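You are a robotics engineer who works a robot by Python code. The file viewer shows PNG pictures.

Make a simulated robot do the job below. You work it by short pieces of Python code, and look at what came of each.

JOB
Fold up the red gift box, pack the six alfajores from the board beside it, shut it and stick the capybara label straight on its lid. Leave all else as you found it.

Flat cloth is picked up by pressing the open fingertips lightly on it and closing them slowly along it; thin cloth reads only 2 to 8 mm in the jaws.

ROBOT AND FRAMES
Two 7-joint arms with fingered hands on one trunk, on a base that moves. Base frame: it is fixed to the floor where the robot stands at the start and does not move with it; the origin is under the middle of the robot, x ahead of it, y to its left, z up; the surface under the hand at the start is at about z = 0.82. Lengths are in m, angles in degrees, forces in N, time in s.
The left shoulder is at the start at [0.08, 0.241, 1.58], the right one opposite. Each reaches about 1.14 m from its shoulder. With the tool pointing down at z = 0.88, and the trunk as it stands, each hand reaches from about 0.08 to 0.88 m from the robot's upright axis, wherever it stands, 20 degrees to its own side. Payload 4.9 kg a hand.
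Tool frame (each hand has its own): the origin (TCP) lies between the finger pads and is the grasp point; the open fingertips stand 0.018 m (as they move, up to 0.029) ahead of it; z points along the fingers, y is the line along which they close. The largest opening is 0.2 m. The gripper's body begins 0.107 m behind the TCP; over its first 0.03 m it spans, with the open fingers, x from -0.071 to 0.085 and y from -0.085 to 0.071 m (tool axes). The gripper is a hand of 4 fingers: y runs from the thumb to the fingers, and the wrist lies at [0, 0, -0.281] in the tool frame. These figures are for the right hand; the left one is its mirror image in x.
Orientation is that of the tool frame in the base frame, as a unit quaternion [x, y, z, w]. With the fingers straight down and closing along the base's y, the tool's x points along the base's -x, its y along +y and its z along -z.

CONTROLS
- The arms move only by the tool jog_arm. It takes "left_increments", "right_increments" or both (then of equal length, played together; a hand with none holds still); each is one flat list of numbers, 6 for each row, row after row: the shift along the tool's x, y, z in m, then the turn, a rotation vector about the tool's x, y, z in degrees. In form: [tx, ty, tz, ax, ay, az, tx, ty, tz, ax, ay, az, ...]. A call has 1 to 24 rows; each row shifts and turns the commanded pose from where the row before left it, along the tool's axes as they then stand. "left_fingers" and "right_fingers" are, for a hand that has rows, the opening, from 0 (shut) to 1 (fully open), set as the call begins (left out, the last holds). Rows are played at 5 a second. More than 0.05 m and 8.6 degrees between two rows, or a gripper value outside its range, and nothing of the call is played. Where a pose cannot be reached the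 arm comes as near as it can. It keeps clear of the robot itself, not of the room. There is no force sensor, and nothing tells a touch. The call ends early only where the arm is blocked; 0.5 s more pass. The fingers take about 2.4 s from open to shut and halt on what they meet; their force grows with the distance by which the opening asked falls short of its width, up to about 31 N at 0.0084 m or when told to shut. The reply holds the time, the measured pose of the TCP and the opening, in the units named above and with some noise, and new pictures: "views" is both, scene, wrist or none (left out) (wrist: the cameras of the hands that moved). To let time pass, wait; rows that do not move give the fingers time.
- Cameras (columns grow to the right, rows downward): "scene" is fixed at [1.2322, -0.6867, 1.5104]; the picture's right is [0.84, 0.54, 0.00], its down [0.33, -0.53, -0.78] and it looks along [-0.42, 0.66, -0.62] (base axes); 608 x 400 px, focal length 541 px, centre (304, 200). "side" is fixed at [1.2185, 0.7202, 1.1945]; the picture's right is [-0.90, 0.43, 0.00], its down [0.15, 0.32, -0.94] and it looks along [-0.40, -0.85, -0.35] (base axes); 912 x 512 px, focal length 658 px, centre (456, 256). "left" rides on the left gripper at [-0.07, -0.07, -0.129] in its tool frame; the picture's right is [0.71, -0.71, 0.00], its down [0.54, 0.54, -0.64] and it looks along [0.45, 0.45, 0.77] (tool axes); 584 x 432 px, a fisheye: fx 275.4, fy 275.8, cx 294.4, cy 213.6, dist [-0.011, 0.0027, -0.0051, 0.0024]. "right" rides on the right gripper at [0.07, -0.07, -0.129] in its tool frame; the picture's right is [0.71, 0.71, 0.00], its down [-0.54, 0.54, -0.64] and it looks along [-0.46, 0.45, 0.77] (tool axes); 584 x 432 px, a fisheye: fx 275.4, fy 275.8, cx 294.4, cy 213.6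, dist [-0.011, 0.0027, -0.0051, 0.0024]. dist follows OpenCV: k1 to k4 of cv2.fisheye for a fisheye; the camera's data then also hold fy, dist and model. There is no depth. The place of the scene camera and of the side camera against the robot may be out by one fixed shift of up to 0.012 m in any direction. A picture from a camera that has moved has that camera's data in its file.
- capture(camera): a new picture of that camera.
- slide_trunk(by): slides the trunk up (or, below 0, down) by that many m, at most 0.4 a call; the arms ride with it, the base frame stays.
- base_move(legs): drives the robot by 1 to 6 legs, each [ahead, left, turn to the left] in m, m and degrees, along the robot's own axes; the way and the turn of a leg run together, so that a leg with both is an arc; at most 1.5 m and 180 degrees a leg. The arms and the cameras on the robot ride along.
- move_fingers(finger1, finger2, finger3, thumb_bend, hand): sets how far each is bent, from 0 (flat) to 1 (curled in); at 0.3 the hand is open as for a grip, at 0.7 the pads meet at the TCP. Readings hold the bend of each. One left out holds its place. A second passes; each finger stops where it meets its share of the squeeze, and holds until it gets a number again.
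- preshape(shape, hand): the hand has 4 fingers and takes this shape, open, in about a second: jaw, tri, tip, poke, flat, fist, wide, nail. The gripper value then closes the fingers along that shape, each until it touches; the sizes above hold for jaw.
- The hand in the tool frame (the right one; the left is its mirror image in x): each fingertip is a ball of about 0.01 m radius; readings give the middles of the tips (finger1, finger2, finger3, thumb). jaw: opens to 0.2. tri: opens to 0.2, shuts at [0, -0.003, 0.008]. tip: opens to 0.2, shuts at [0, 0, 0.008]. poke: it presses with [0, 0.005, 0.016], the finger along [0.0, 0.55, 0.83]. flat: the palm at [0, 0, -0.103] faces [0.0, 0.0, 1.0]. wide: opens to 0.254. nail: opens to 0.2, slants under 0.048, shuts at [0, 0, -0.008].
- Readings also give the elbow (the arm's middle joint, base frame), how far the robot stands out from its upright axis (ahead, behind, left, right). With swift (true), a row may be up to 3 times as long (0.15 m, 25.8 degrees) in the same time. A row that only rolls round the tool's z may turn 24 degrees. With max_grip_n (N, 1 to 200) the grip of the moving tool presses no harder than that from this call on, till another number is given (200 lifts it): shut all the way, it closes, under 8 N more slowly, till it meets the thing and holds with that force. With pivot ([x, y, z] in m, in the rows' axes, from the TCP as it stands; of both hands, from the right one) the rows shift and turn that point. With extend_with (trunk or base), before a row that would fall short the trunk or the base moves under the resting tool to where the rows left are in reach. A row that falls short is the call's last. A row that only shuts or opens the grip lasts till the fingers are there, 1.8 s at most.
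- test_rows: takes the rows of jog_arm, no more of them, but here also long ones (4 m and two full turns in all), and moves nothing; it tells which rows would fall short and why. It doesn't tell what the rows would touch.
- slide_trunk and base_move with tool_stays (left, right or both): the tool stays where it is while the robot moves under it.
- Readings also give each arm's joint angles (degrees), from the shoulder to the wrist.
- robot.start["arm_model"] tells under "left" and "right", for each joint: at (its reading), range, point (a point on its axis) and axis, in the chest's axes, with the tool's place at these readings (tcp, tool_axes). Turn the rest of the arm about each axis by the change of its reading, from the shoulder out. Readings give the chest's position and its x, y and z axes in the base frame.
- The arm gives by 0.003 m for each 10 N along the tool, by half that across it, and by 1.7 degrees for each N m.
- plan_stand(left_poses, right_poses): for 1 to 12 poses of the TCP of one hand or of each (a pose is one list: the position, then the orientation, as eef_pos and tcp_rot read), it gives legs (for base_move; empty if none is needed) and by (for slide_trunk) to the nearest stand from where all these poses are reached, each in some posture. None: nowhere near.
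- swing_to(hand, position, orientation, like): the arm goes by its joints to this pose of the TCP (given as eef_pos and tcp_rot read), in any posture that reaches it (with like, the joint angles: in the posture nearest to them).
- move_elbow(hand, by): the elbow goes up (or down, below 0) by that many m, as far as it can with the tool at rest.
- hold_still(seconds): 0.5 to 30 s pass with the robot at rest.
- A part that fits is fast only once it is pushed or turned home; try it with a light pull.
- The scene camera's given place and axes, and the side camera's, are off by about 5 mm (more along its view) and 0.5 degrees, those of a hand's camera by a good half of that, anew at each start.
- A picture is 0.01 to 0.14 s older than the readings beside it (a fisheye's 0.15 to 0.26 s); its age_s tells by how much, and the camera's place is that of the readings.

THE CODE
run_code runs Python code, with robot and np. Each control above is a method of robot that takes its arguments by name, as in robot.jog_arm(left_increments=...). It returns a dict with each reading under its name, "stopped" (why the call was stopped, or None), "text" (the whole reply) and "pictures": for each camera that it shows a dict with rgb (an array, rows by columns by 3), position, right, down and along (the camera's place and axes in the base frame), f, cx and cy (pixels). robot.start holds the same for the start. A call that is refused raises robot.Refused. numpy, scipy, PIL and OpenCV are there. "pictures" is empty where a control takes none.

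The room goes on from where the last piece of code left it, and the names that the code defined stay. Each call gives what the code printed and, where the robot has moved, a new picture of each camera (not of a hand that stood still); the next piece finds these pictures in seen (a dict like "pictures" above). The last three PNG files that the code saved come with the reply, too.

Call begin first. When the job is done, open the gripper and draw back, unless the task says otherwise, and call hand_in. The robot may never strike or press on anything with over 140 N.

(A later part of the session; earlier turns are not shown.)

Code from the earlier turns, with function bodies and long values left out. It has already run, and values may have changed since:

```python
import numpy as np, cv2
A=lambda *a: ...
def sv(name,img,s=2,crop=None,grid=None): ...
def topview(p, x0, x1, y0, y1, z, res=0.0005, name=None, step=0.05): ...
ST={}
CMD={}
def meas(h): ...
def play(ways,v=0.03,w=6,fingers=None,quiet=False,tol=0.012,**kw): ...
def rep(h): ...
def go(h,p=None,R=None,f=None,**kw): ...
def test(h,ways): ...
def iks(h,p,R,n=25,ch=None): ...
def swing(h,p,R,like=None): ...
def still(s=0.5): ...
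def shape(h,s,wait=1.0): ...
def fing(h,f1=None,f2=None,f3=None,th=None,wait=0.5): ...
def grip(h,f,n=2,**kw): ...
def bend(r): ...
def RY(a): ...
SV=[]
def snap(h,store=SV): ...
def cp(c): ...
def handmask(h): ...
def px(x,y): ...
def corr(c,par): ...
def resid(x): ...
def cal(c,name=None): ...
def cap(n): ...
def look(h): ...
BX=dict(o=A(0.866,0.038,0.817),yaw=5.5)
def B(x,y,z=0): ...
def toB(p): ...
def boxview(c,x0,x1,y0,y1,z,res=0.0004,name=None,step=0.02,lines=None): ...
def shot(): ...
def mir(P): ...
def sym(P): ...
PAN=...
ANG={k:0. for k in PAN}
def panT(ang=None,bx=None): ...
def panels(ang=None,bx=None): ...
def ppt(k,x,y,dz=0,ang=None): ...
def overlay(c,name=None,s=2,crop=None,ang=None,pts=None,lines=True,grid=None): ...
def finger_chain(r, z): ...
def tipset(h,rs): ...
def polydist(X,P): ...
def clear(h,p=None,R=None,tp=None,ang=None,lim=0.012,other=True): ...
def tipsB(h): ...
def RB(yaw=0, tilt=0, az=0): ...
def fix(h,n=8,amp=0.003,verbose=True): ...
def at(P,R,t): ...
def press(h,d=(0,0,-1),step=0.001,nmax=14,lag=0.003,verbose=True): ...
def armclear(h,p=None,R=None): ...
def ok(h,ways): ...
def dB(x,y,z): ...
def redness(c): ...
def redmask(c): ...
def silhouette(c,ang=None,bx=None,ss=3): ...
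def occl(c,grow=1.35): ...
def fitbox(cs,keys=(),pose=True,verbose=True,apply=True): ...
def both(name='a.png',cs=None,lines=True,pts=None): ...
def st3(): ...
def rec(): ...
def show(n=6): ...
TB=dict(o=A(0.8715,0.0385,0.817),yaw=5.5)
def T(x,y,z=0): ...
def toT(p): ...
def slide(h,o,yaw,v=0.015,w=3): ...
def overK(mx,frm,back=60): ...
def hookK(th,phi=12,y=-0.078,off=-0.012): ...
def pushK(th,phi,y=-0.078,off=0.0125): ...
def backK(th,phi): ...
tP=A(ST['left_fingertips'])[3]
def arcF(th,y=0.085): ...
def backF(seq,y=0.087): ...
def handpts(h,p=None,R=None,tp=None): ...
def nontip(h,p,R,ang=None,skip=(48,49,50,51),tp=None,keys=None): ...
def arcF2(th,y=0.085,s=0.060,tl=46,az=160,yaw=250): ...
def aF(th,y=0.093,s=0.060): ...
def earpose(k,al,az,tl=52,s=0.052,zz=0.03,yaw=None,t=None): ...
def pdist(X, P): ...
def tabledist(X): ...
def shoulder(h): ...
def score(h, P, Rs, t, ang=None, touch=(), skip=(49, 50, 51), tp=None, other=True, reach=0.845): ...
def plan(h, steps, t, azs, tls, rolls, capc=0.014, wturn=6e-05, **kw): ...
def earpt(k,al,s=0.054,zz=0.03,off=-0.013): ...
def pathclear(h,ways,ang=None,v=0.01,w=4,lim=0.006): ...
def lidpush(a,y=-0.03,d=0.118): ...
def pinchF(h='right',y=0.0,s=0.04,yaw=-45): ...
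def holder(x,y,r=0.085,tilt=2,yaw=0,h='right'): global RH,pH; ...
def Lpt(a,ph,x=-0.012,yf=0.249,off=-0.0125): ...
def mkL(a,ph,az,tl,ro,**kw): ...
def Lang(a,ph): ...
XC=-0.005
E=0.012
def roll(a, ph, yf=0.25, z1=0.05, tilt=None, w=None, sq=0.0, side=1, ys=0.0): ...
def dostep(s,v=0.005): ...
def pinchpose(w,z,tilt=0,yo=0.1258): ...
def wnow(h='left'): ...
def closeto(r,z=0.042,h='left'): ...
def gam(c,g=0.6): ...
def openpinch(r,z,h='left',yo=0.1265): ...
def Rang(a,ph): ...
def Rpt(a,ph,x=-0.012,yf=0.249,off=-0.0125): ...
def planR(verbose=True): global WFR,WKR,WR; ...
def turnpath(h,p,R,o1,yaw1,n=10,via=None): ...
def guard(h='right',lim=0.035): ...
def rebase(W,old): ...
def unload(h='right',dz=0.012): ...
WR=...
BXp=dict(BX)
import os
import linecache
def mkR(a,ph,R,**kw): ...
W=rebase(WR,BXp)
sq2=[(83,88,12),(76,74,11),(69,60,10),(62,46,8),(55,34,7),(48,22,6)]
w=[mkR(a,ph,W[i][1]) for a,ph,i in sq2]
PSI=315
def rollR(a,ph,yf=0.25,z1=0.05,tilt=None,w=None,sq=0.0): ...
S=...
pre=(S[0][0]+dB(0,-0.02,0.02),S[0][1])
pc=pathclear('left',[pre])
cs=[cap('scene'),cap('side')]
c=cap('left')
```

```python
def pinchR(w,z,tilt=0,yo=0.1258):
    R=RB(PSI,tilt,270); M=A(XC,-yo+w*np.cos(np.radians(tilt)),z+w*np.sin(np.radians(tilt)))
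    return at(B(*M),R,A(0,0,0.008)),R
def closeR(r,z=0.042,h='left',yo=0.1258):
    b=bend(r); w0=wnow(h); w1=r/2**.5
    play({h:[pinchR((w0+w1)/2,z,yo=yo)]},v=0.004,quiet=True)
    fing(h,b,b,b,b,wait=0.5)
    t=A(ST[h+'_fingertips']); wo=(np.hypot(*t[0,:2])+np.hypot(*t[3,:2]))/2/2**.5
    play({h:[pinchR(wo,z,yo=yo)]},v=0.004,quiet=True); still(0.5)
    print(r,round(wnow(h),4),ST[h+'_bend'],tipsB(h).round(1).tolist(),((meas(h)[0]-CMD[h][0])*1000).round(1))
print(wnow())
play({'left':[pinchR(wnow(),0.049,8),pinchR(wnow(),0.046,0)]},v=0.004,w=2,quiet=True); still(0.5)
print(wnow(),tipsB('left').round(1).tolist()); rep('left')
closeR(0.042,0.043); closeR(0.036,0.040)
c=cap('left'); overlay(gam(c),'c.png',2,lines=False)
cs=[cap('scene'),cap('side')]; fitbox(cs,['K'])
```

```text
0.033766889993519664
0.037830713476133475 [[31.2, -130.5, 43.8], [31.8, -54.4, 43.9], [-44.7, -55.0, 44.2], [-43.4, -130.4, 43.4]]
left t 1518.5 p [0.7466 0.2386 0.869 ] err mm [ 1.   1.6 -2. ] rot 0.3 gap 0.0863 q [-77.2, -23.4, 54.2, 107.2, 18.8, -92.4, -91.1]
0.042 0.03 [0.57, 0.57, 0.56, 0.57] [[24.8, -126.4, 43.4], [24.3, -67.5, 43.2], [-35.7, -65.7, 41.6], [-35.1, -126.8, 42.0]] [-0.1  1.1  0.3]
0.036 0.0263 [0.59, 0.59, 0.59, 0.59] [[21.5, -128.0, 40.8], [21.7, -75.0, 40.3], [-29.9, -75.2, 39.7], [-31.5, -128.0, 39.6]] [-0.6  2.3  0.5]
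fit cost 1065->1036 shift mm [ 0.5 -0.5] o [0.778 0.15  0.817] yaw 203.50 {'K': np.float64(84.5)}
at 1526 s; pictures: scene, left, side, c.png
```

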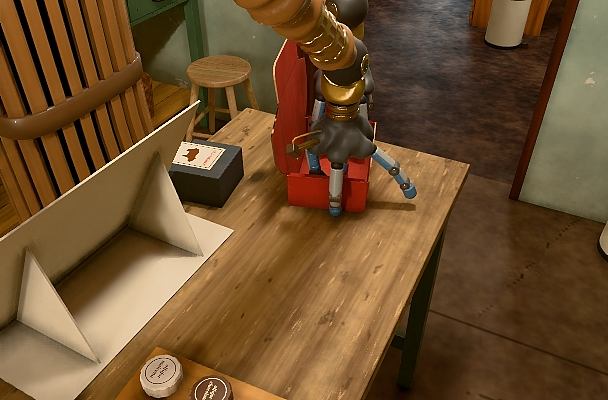

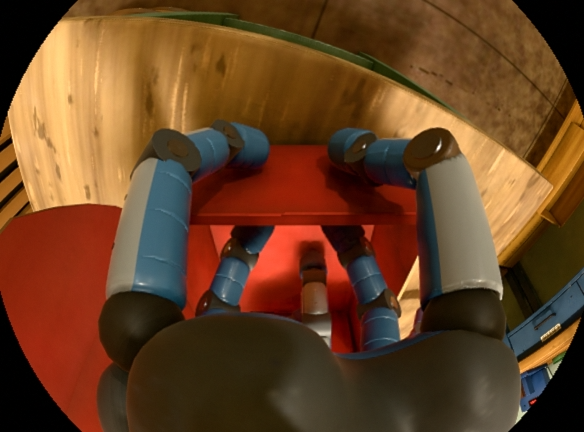

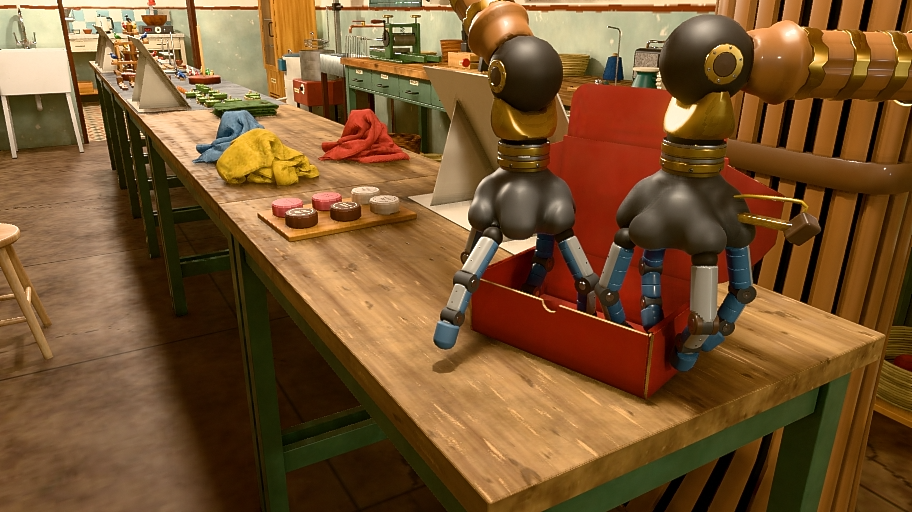

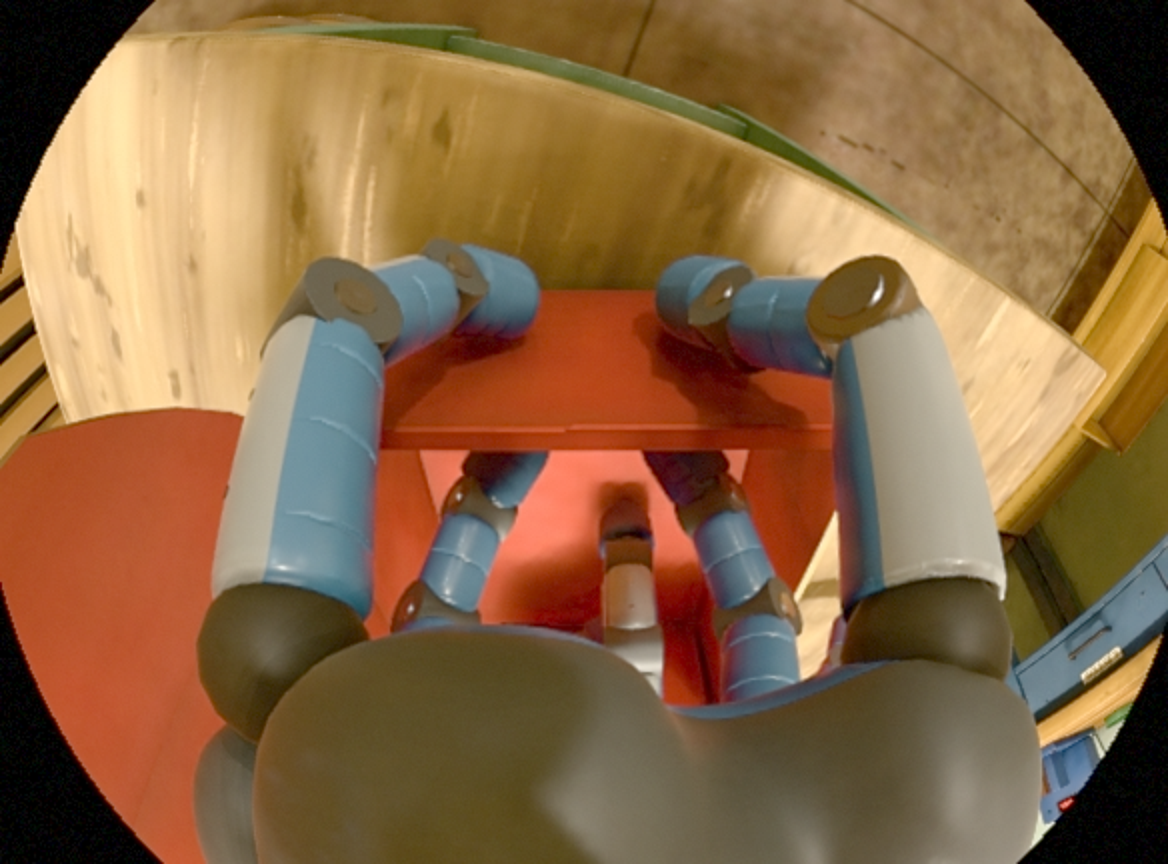

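```python
closeR(0.030,0.034,yo=0.125)
play({'left':[pinchR(wnow(),0.0215,yo=0.1255)]},v=0.003,quiet=True); still(0.5)
print(tipsB('left').round(1).tolist())
closeR(0.023,0.022,yo=0.125); closeR(0.017,0.022,yo=0.125); closeR(0.012,0.022,yo=0.125)
c=cap('left'); overlay(gam(c),'c.png',2,lines=False); cr=cap('right'); overlay(gam(cr),'b.png',4,(350,200,560,380),lines=False)
cs=[cap('scene'),cap('side')]; fitbox(cs,['K'],apply=False); rep('left'); rep('right')
```

```text
0.03 0.0207 [0.61, 0.62, 0.63, 0.62] [[14.1, -126.0, 33.8], [11.4, -83.1, 33.9], [-26.0, -83.6, 34.6], [-29.5, -125.3, 34.3]] [1.8 2.9 0.1]
[[14.5, -128.6, 20.5], [10.1, -85.8, 24.5], [-20.5, -86.2, 24.8], [-27.6, -128.0, 21.7]]
0.023 0.0172 [0.63, 0.63, 0.64, 0.65] [[12.8, -128.3, 22.0], [9.4, -93.0, 22.2], [-20.5, -92.3, 23.8], [-23.8, -127.1, 23.4]] [0.7 5.3 2.5]
0.017 0.0127 [0.68, 0.65, 0.67, 0.67] [[1.1, -127.2, 22.0], [8.6, -100.8, 19.3], [-18.7, -99.8, 22.7], [-19.0, -126.0, 20.9]] [0.5 2.1 0.3]
0.012 0.011 [0.67, 0.67, 0.66, 0.68] [[2.9, -128.4, 22.6], [2.5, -105.6, 21.7], [-17.8, -104.7, 19.1], [-18.6, -127.7, 22.7]] [1.6 2.3 1.2]
fit cost 1425->796 shift mm [-3.5  2. ] o [0.7745 0.152  0.817 ] yaw 202.90 {'K': np.float64(84.5)}
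left t 1543.5 p [0.7378 0.2609 0.8482] err mm [1.6 2.3 1.2] rot 0.4 gap 0.0054 q [-75.4, -25.3, 52.9, 104.9, 19.8, -88.5, -92.3]
right t 1543.5 p [0.828  0.0814 0.8402] err mm [-2.2  0.6  3.7] rot 0.6 gap 0.028 q [6.2, 67.0, -128.0, 80.2, 68.4, -50.8, -19.0]
at 1543 s; pictures: scene, left, side, c.png, b.png
```

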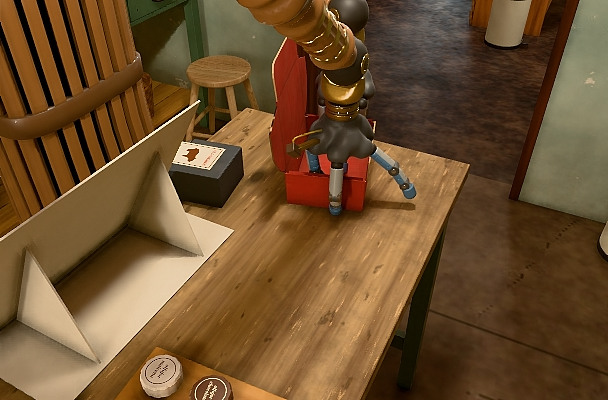

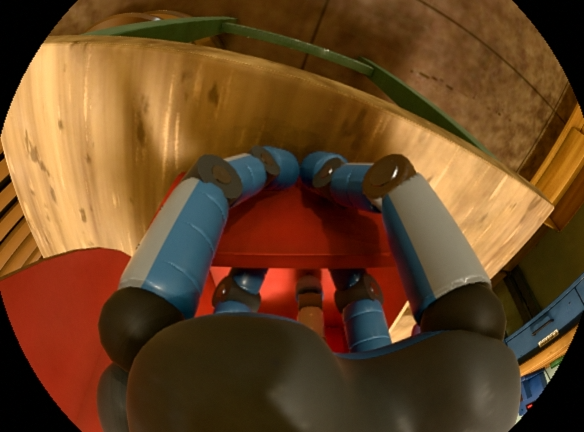

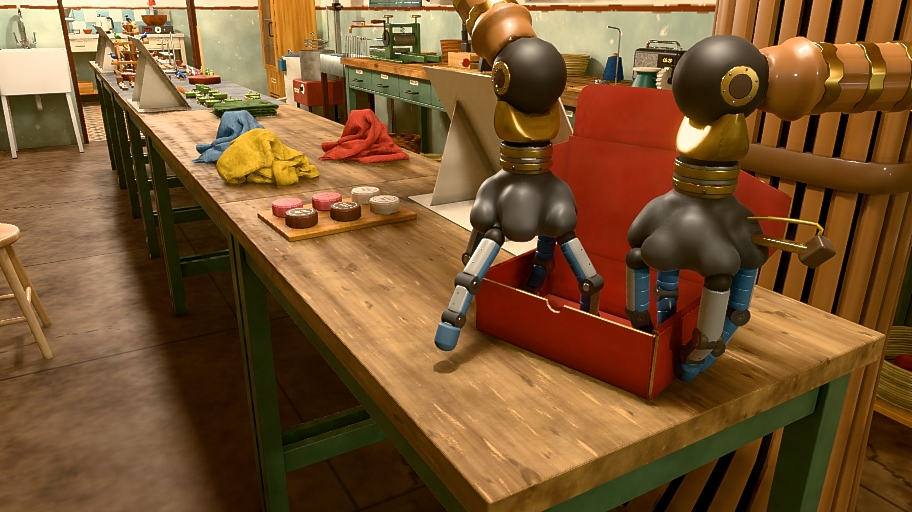

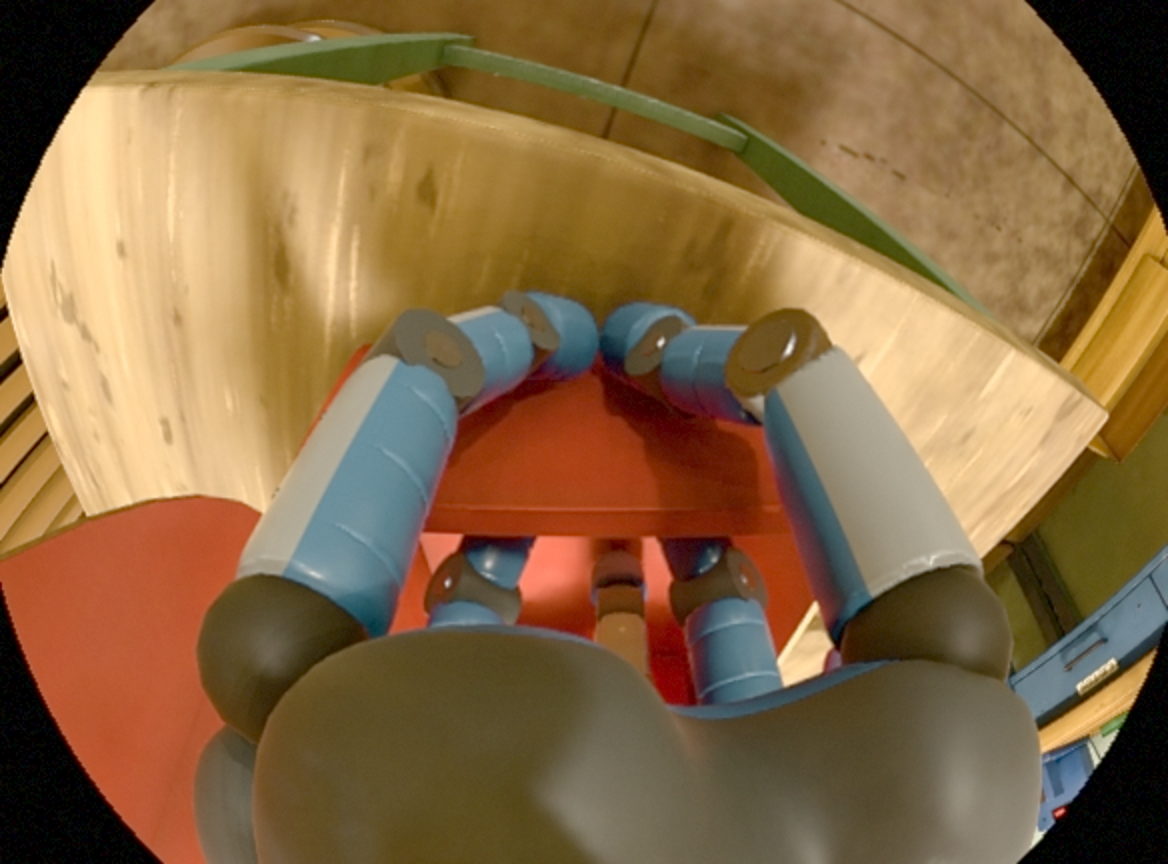

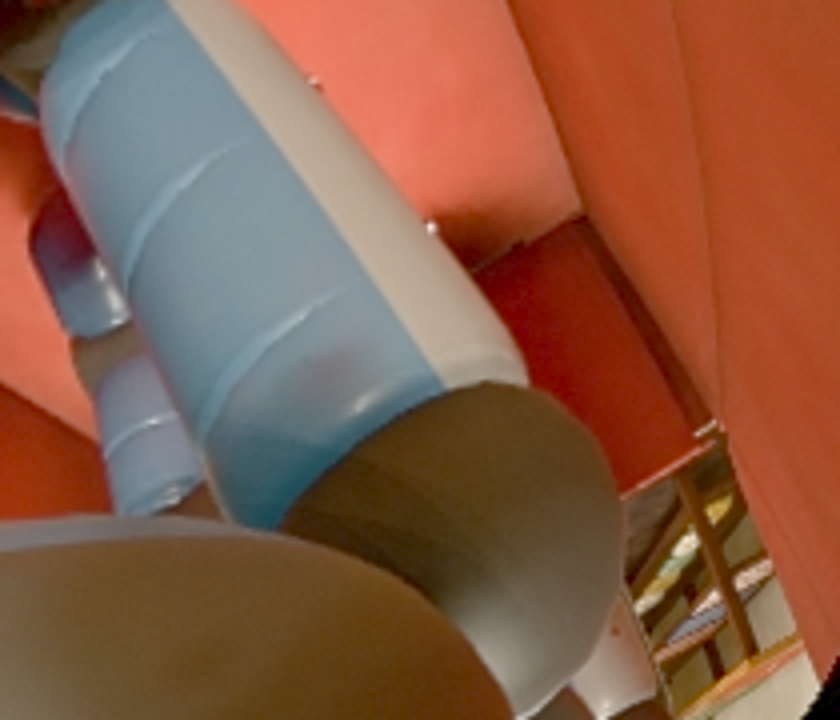

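```python
ANG.update(R=90,Rr=90,Ri=90)
b=bend(0.022); fing('left',b,b,b,b,wait=0.5); b=bend(0.042); fing('left',b,b,b,b,wait=1.0)
cs=[cap('scene'),cap('side')]; fitbox(cs,['K'])
c=cap('left'); overlay(gam(c),'c.png',2,lines=True); cr=cap('right'); overlay(gam(cr),'b.png',4,(350,200,560,380),lines=False); print(tipsB('left').round(1).tolist())
```

```text
fit cost 1454->849 shift mm [-3.  6.] o [0.775 0.156 0.817] yaw 203.35 {'K': np.float64(84.5)}
[[21.5, -141.2, 20.5], [21.3, -82.0, 21.4], [-36.9, -81.6, 21.2], [-37.2, -141.4, 20.7]]
at 1548 s; pictures: scene, left, side, c.png, b.png
```

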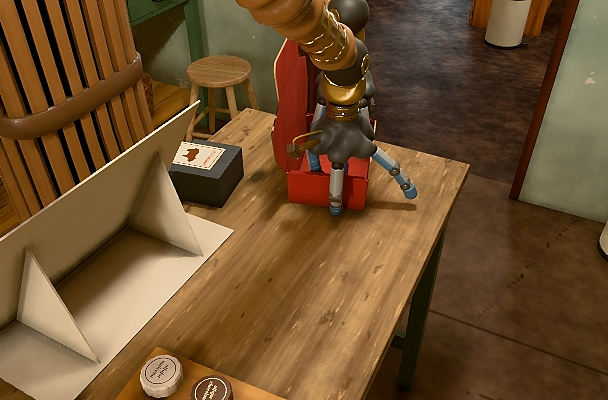

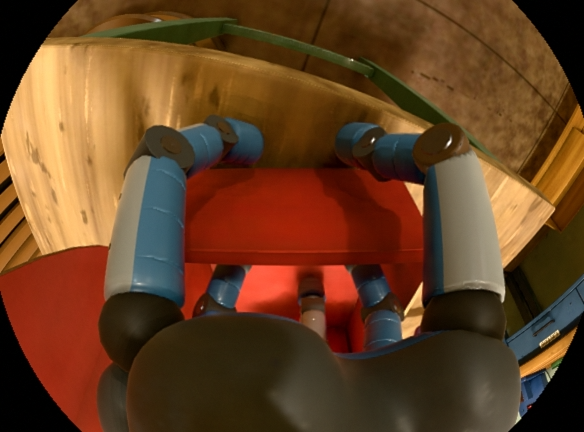

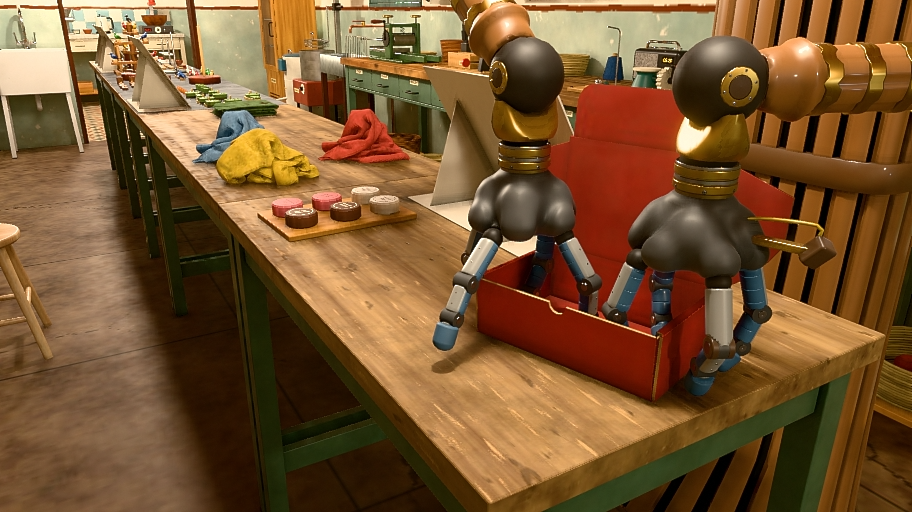

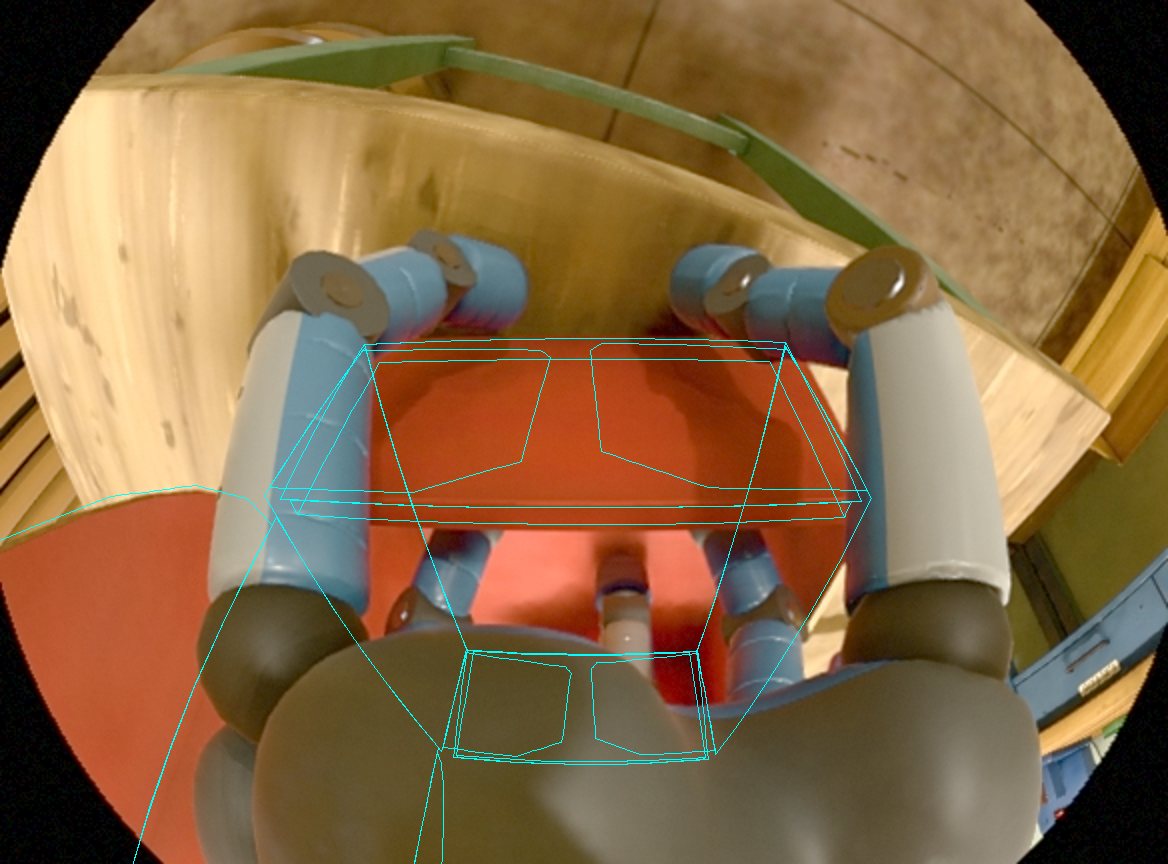

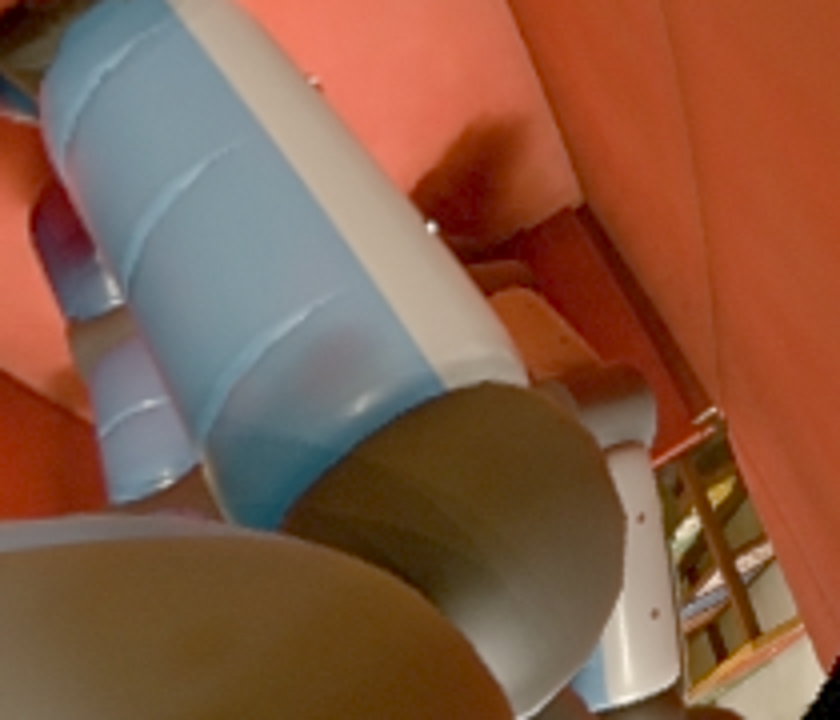

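```python
print(clear('left',lim=0.02))
go('left',CMD['left'][0]+A(0,0,0.085),v=0.01,quiet=True)
go('left',CMD['left'][0]+dB(-0.02,-0.12,0.03),v=0.02,quiet=True)
print(tipsB('right').round(1).tolist())
unload(); fing('right',th=bend(0.06),f2=bend(0.07),wait=0.5); print(tipsB('right').round(1).tolist(),clear('right',lim=0.015))
go('right',CMD['right'][0]+A(0,0,0.09),v=0.012,quiet=True); guard()
cs=[cap('scene'),cap('side')]; fitbox(cs,['K','F','lid']); both('a.png',cs)
cr=look('right'); overlay(gam(cr),'b.png',2,lines=False); cl=look('left'); overlay(gam(cl),'c.png',2,lines=False)
```

```text
{'base': (8.2, 38), 'F': (4.1, 31), 'FR': (14.6, 51), 'KR': (14.6, 12), 'R': (15.0, 12), 'Ri': (14.8, 25), 'table': (9.0, 12), 'hand': 38.8}
[[-23.6, 88.0, 24.7], [-19.6, 5.4, 16.6], [-159.1, 87.0, 33.1], [-21.4, 129.1, 15.1]]
[[-23.9, 89.4, 38.8], [-19.7, 18.6, 29.0], [-159.4, 88.2, 46.8], [-21.7, 149.4, 29.0]] {'FL': (10.8, 9), 'KL': (13.6, 5), 'L': (9.4, 5), 'Lr': (3.5, 5), 'Li': (3.5, 5)}
fit cost 2531->2423 shift mm [-0.5  0. ] o [0.7745 0.156  0.817 ] yaw 203.05 {'K': np.float64(84.5), 'F': np.float64(97.0), 'lid': np.float64(1.5)}
at 1560 s; pictures: scene, right, left, side, a.png, b.png, c.png
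```

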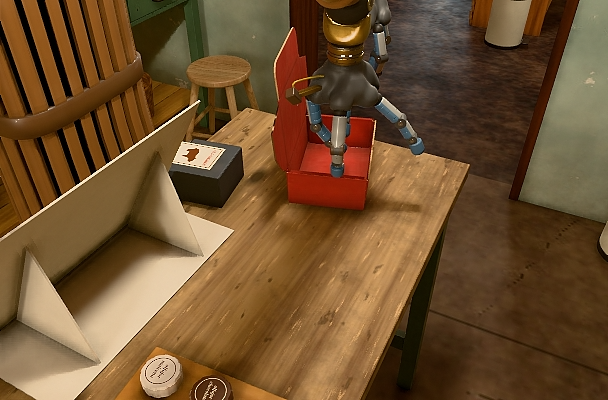

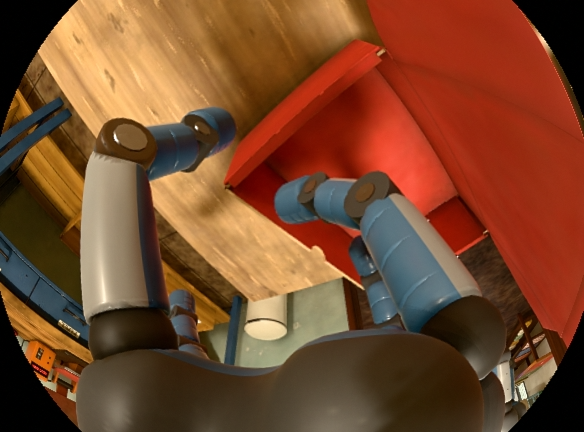

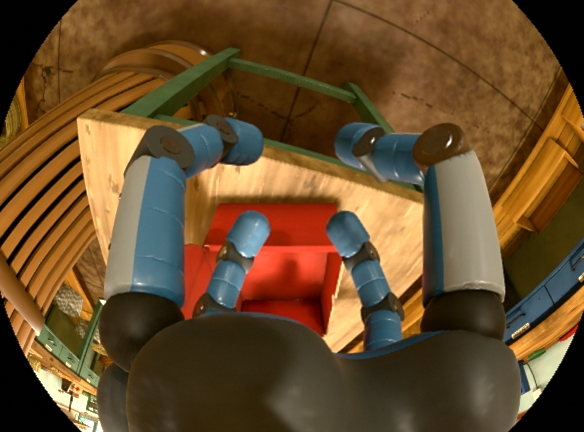

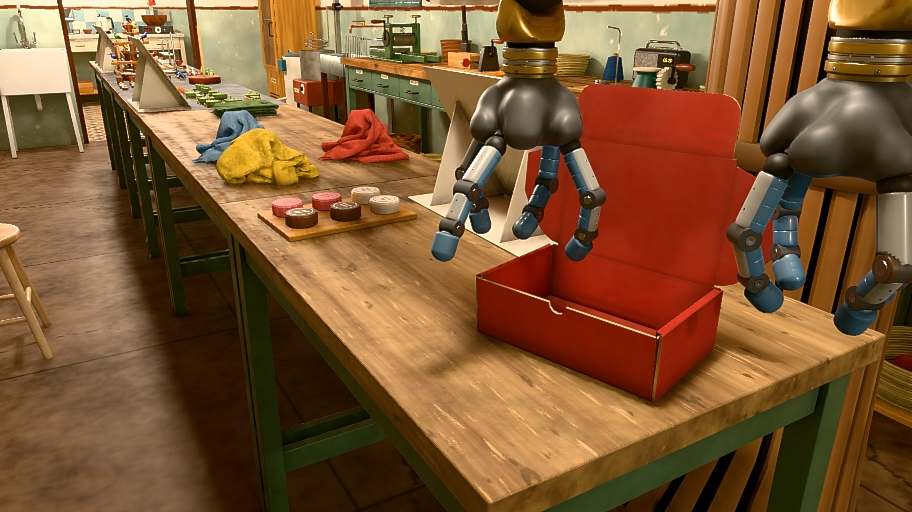

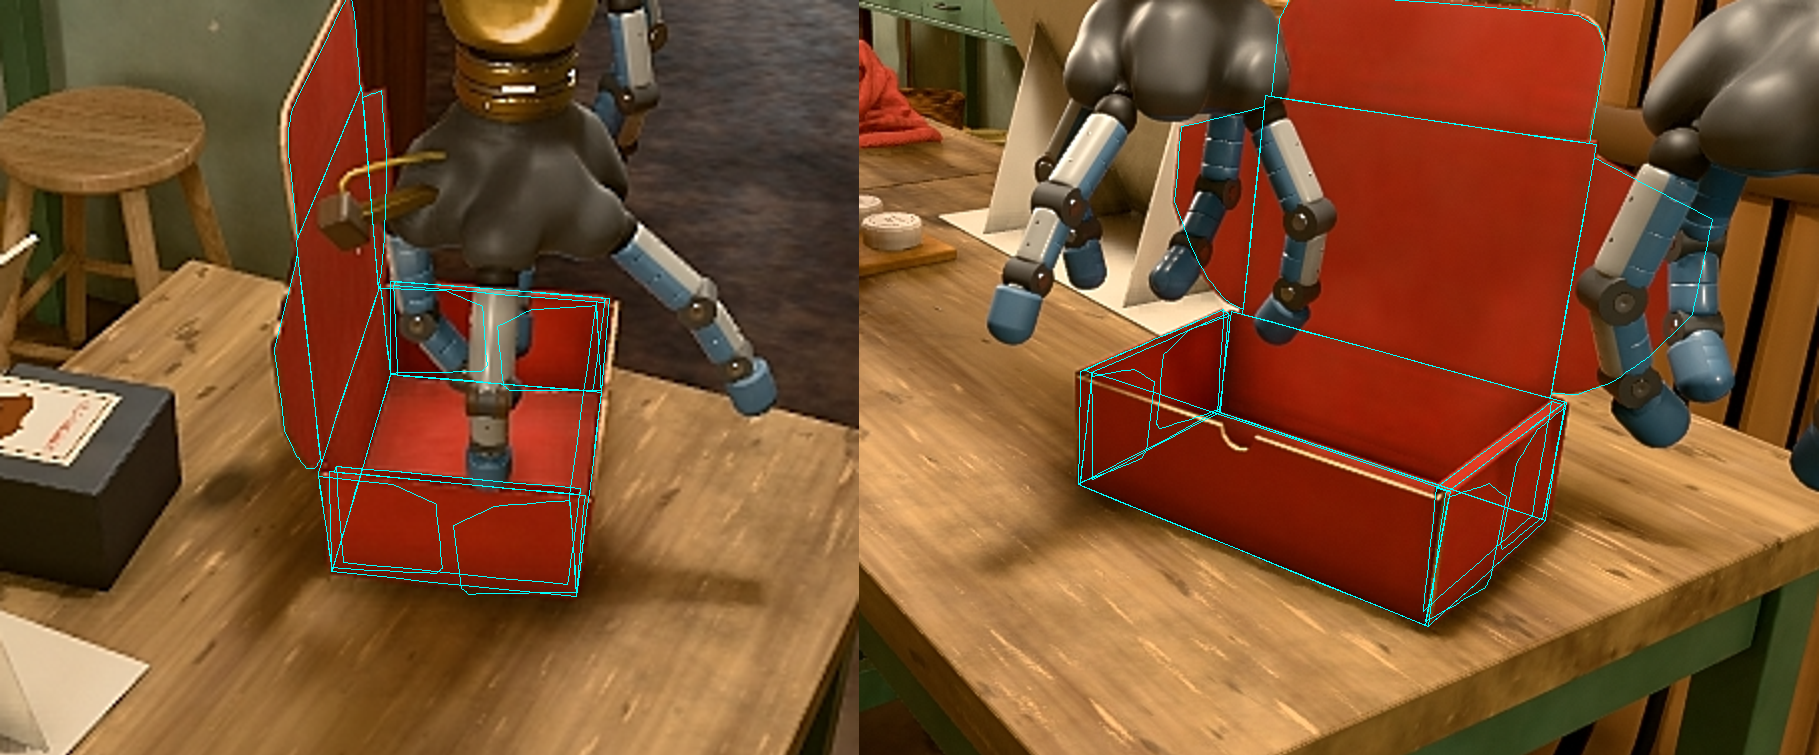

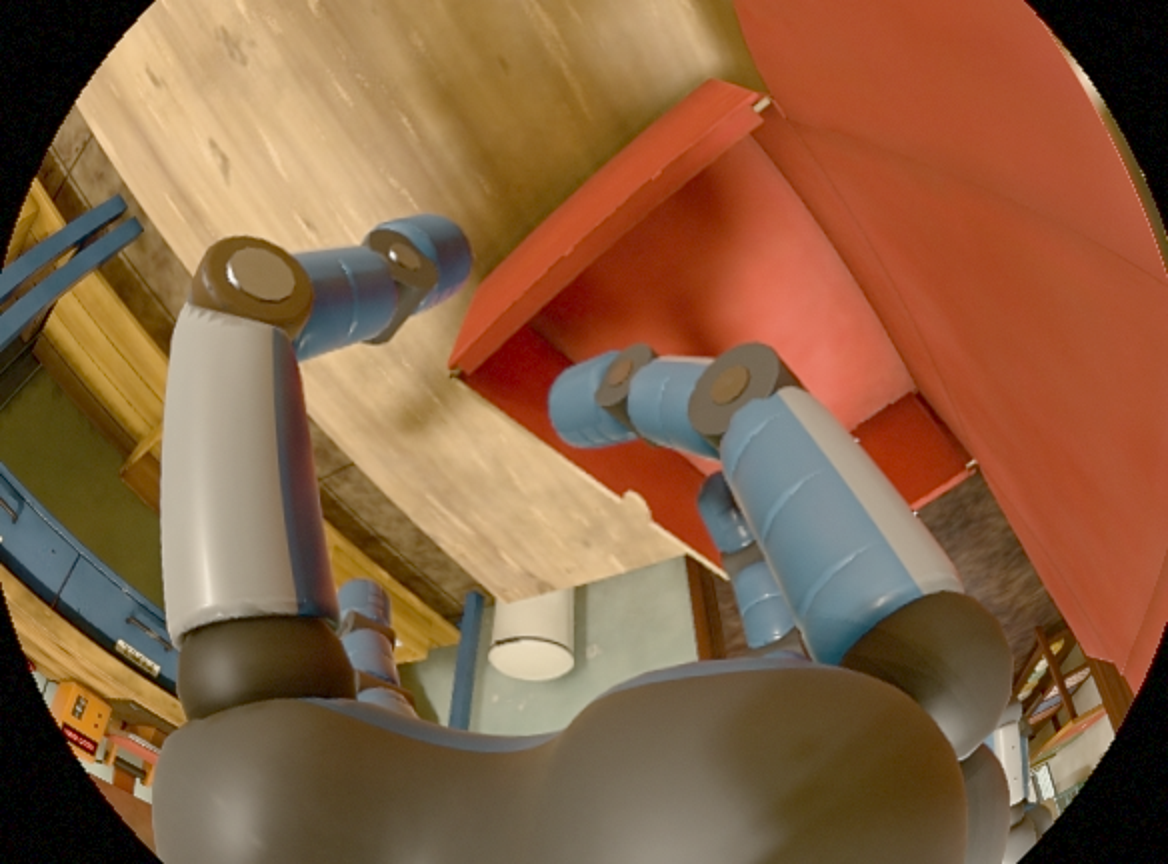

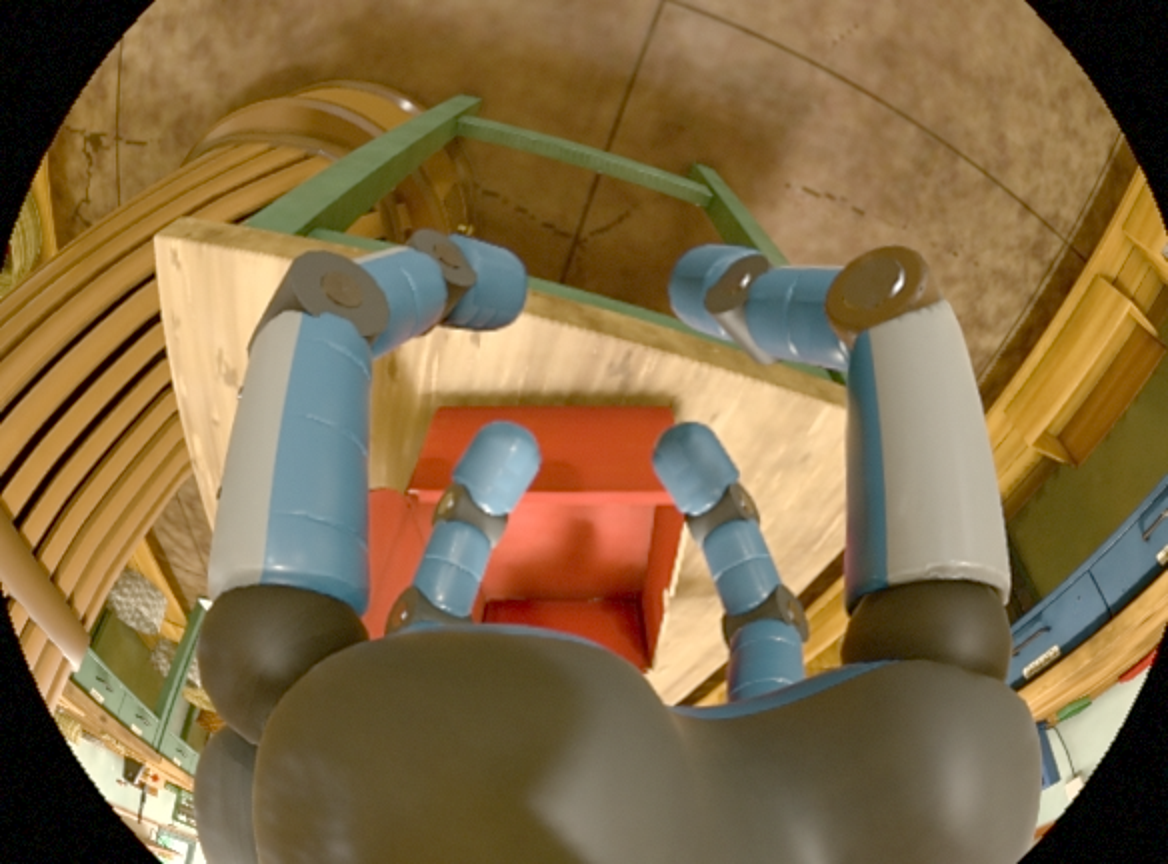

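```python
ANG.update(F=86.5)
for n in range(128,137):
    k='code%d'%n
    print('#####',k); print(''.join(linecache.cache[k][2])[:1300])
```

```text
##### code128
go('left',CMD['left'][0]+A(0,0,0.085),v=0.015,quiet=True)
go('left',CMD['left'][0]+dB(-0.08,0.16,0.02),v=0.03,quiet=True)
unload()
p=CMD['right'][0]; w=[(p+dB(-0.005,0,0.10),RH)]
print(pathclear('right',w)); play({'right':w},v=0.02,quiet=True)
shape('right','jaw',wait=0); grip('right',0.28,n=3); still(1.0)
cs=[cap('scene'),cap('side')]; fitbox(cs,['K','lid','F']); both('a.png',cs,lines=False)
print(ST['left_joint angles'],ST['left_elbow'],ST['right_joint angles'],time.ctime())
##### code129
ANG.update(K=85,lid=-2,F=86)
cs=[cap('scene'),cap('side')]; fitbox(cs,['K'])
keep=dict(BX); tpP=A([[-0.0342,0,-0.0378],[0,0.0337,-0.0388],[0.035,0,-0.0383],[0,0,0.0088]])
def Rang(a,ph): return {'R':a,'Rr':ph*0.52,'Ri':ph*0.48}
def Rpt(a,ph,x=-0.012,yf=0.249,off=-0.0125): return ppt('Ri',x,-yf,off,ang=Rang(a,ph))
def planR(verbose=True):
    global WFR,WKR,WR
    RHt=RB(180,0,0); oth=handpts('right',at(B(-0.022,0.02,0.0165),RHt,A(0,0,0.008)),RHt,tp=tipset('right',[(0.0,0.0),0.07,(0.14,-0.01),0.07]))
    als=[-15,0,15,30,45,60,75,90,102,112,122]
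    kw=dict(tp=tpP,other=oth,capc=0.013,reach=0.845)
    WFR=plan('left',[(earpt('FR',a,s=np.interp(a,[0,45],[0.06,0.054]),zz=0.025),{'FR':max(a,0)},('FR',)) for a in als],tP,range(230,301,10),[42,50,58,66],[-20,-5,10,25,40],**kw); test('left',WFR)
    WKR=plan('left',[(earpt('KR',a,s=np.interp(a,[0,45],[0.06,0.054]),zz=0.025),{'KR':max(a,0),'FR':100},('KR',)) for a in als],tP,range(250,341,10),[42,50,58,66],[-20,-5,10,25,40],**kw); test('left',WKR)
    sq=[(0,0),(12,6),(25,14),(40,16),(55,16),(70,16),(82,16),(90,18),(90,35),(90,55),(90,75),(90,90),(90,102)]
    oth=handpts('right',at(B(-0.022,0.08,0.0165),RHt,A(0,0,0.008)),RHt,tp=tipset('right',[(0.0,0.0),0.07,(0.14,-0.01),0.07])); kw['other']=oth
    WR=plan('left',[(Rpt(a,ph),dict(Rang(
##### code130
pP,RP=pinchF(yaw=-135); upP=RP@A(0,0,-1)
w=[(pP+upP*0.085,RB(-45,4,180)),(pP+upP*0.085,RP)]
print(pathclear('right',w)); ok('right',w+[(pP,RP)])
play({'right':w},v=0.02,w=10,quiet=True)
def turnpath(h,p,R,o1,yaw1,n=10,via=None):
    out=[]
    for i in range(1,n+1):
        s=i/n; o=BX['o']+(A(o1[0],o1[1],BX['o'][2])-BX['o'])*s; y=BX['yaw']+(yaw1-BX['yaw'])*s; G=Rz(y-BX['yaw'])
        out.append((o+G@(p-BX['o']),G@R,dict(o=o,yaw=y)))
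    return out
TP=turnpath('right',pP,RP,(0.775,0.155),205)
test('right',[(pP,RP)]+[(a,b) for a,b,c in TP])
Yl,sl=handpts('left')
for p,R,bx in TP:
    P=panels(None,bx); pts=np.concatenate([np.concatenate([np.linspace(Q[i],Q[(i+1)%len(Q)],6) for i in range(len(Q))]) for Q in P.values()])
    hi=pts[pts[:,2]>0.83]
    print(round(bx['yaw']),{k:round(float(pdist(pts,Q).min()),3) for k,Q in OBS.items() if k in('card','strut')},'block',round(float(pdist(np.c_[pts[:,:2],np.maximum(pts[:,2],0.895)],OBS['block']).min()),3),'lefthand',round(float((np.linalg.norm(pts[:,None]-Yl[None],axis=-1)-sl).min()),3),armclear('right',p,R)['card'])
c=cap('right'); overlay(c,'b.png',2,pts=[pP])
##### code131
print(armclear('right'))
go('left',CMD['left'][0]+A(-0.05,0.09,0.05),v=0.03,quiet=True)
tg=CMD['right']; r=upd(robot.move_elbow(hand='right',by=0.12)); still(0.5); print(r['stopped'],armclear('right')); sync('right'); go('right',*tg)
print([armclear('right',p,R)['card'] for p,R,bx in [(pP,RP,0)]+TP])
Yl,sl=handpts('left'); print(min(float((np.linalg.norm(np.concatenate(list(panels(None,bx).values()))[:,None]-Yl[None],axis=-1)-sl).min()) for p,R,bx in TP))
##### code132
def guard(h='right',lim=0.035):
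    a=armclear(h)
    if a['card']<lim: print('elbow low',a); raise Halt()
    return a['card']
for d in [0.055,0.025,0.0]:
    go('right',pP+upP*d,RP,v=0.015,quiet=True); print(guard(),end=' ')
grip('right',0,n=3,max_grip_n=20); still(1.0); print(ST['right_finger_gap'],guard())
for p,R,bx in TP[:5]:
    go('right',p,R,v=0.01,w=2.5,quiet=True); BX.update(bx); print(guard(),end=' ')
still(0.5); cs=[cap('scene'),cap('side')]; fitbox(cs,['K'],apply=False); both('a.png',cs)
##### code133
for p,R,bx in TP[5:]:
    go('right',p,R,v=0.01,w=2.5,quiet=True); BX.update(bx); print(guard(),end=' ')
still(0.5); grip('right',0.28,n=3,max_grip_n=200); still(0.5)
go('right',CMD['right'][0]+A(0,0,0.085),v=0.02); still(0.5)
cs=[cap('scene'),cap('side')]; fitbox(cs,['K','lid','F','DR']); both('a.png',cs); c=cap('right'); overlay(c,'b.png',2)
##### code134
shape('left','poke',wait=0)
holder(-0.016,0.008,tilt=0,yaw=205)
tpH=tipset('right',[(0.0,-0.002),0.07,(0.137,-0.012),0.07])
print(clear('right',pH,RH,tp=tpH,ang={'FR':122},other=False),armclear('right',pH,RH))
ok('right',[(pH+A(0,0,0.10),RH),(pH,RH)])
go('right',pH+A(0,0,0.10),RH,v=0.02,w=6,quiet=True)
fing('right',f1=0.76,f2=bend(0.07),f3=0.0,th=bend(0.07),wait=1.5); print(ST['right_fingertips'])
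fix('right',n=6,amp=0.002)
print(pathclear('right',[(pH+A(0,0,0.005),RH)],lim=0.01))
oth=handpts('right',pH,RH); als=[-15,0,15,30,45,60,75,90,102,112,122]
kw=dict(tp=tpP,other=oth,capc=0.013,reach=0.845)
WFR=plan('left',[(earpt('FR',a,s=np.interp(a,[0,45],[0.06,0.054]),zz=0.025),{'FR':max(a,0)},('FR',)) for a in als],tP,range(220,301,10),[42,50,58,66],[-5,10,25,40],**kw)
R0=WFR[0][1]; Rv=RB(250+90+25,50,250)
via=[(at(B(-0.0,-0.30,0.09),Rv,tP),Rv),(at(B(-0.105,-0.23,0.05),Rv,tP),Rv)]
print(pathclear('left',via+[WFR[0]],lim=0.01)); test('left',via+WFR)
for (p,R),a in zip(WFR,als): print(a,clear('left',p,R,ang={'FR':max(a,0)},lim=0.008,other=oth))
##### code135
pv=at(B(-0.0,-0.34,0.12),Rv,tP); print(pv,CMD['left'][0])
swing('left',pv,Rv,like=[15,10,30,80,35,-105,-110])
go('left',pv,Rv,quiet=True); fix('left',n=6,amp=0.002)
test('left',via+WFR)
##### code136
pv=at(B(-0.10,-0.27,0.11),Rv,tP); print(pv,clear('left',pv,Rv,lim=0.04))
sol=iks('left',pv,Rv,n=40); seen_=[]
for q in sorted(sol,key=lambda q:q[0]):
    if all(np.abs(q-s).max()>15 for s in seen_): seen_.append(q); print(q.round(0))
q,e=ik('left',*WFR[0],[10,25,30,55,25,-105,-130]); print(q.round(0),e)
at 1560 s; pictures: none, as the robot has not moved
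```

```python
sp=robot.start['pictures']; print(sp.keys())
keep=dict(BX); BX.update(o=A(TB['o']),yaw=TB['yaw'])
z={k:0 for k in PAN}
a=np.array(overlay(sp['scene'],None,1.5,ang=z)); b=np.array(overlay(sp['side'],None,600/512,ang=z))
BX.update(keep)
sv('a.png',np.hstack([a[:599],b[:599]]),1)
print(len(SV)); 
ims=[np.array(topview(cal(SV[i]),0.70,1.10,-0.62,-0.28,0.817+0.04,res=0.0006)) for i in (10,11,12)]
sv('b.png',np.hstack(ims),1)
print([SV[i]['position'] for i in (10,11,12)])
print(os.listdir('/workdir/pics')[:20])
```

```text
dict_keys(['scene', 'right', 'left', 'side'])
13
[array([ 0.8241, -0.3068,  1.1277]), array([ 0.827 , -0.4259,  1.1297]), array([ 0.89  , -0.5383,  1.1261])]
[]
at 1560 s; pictures: a.png, b.png
```

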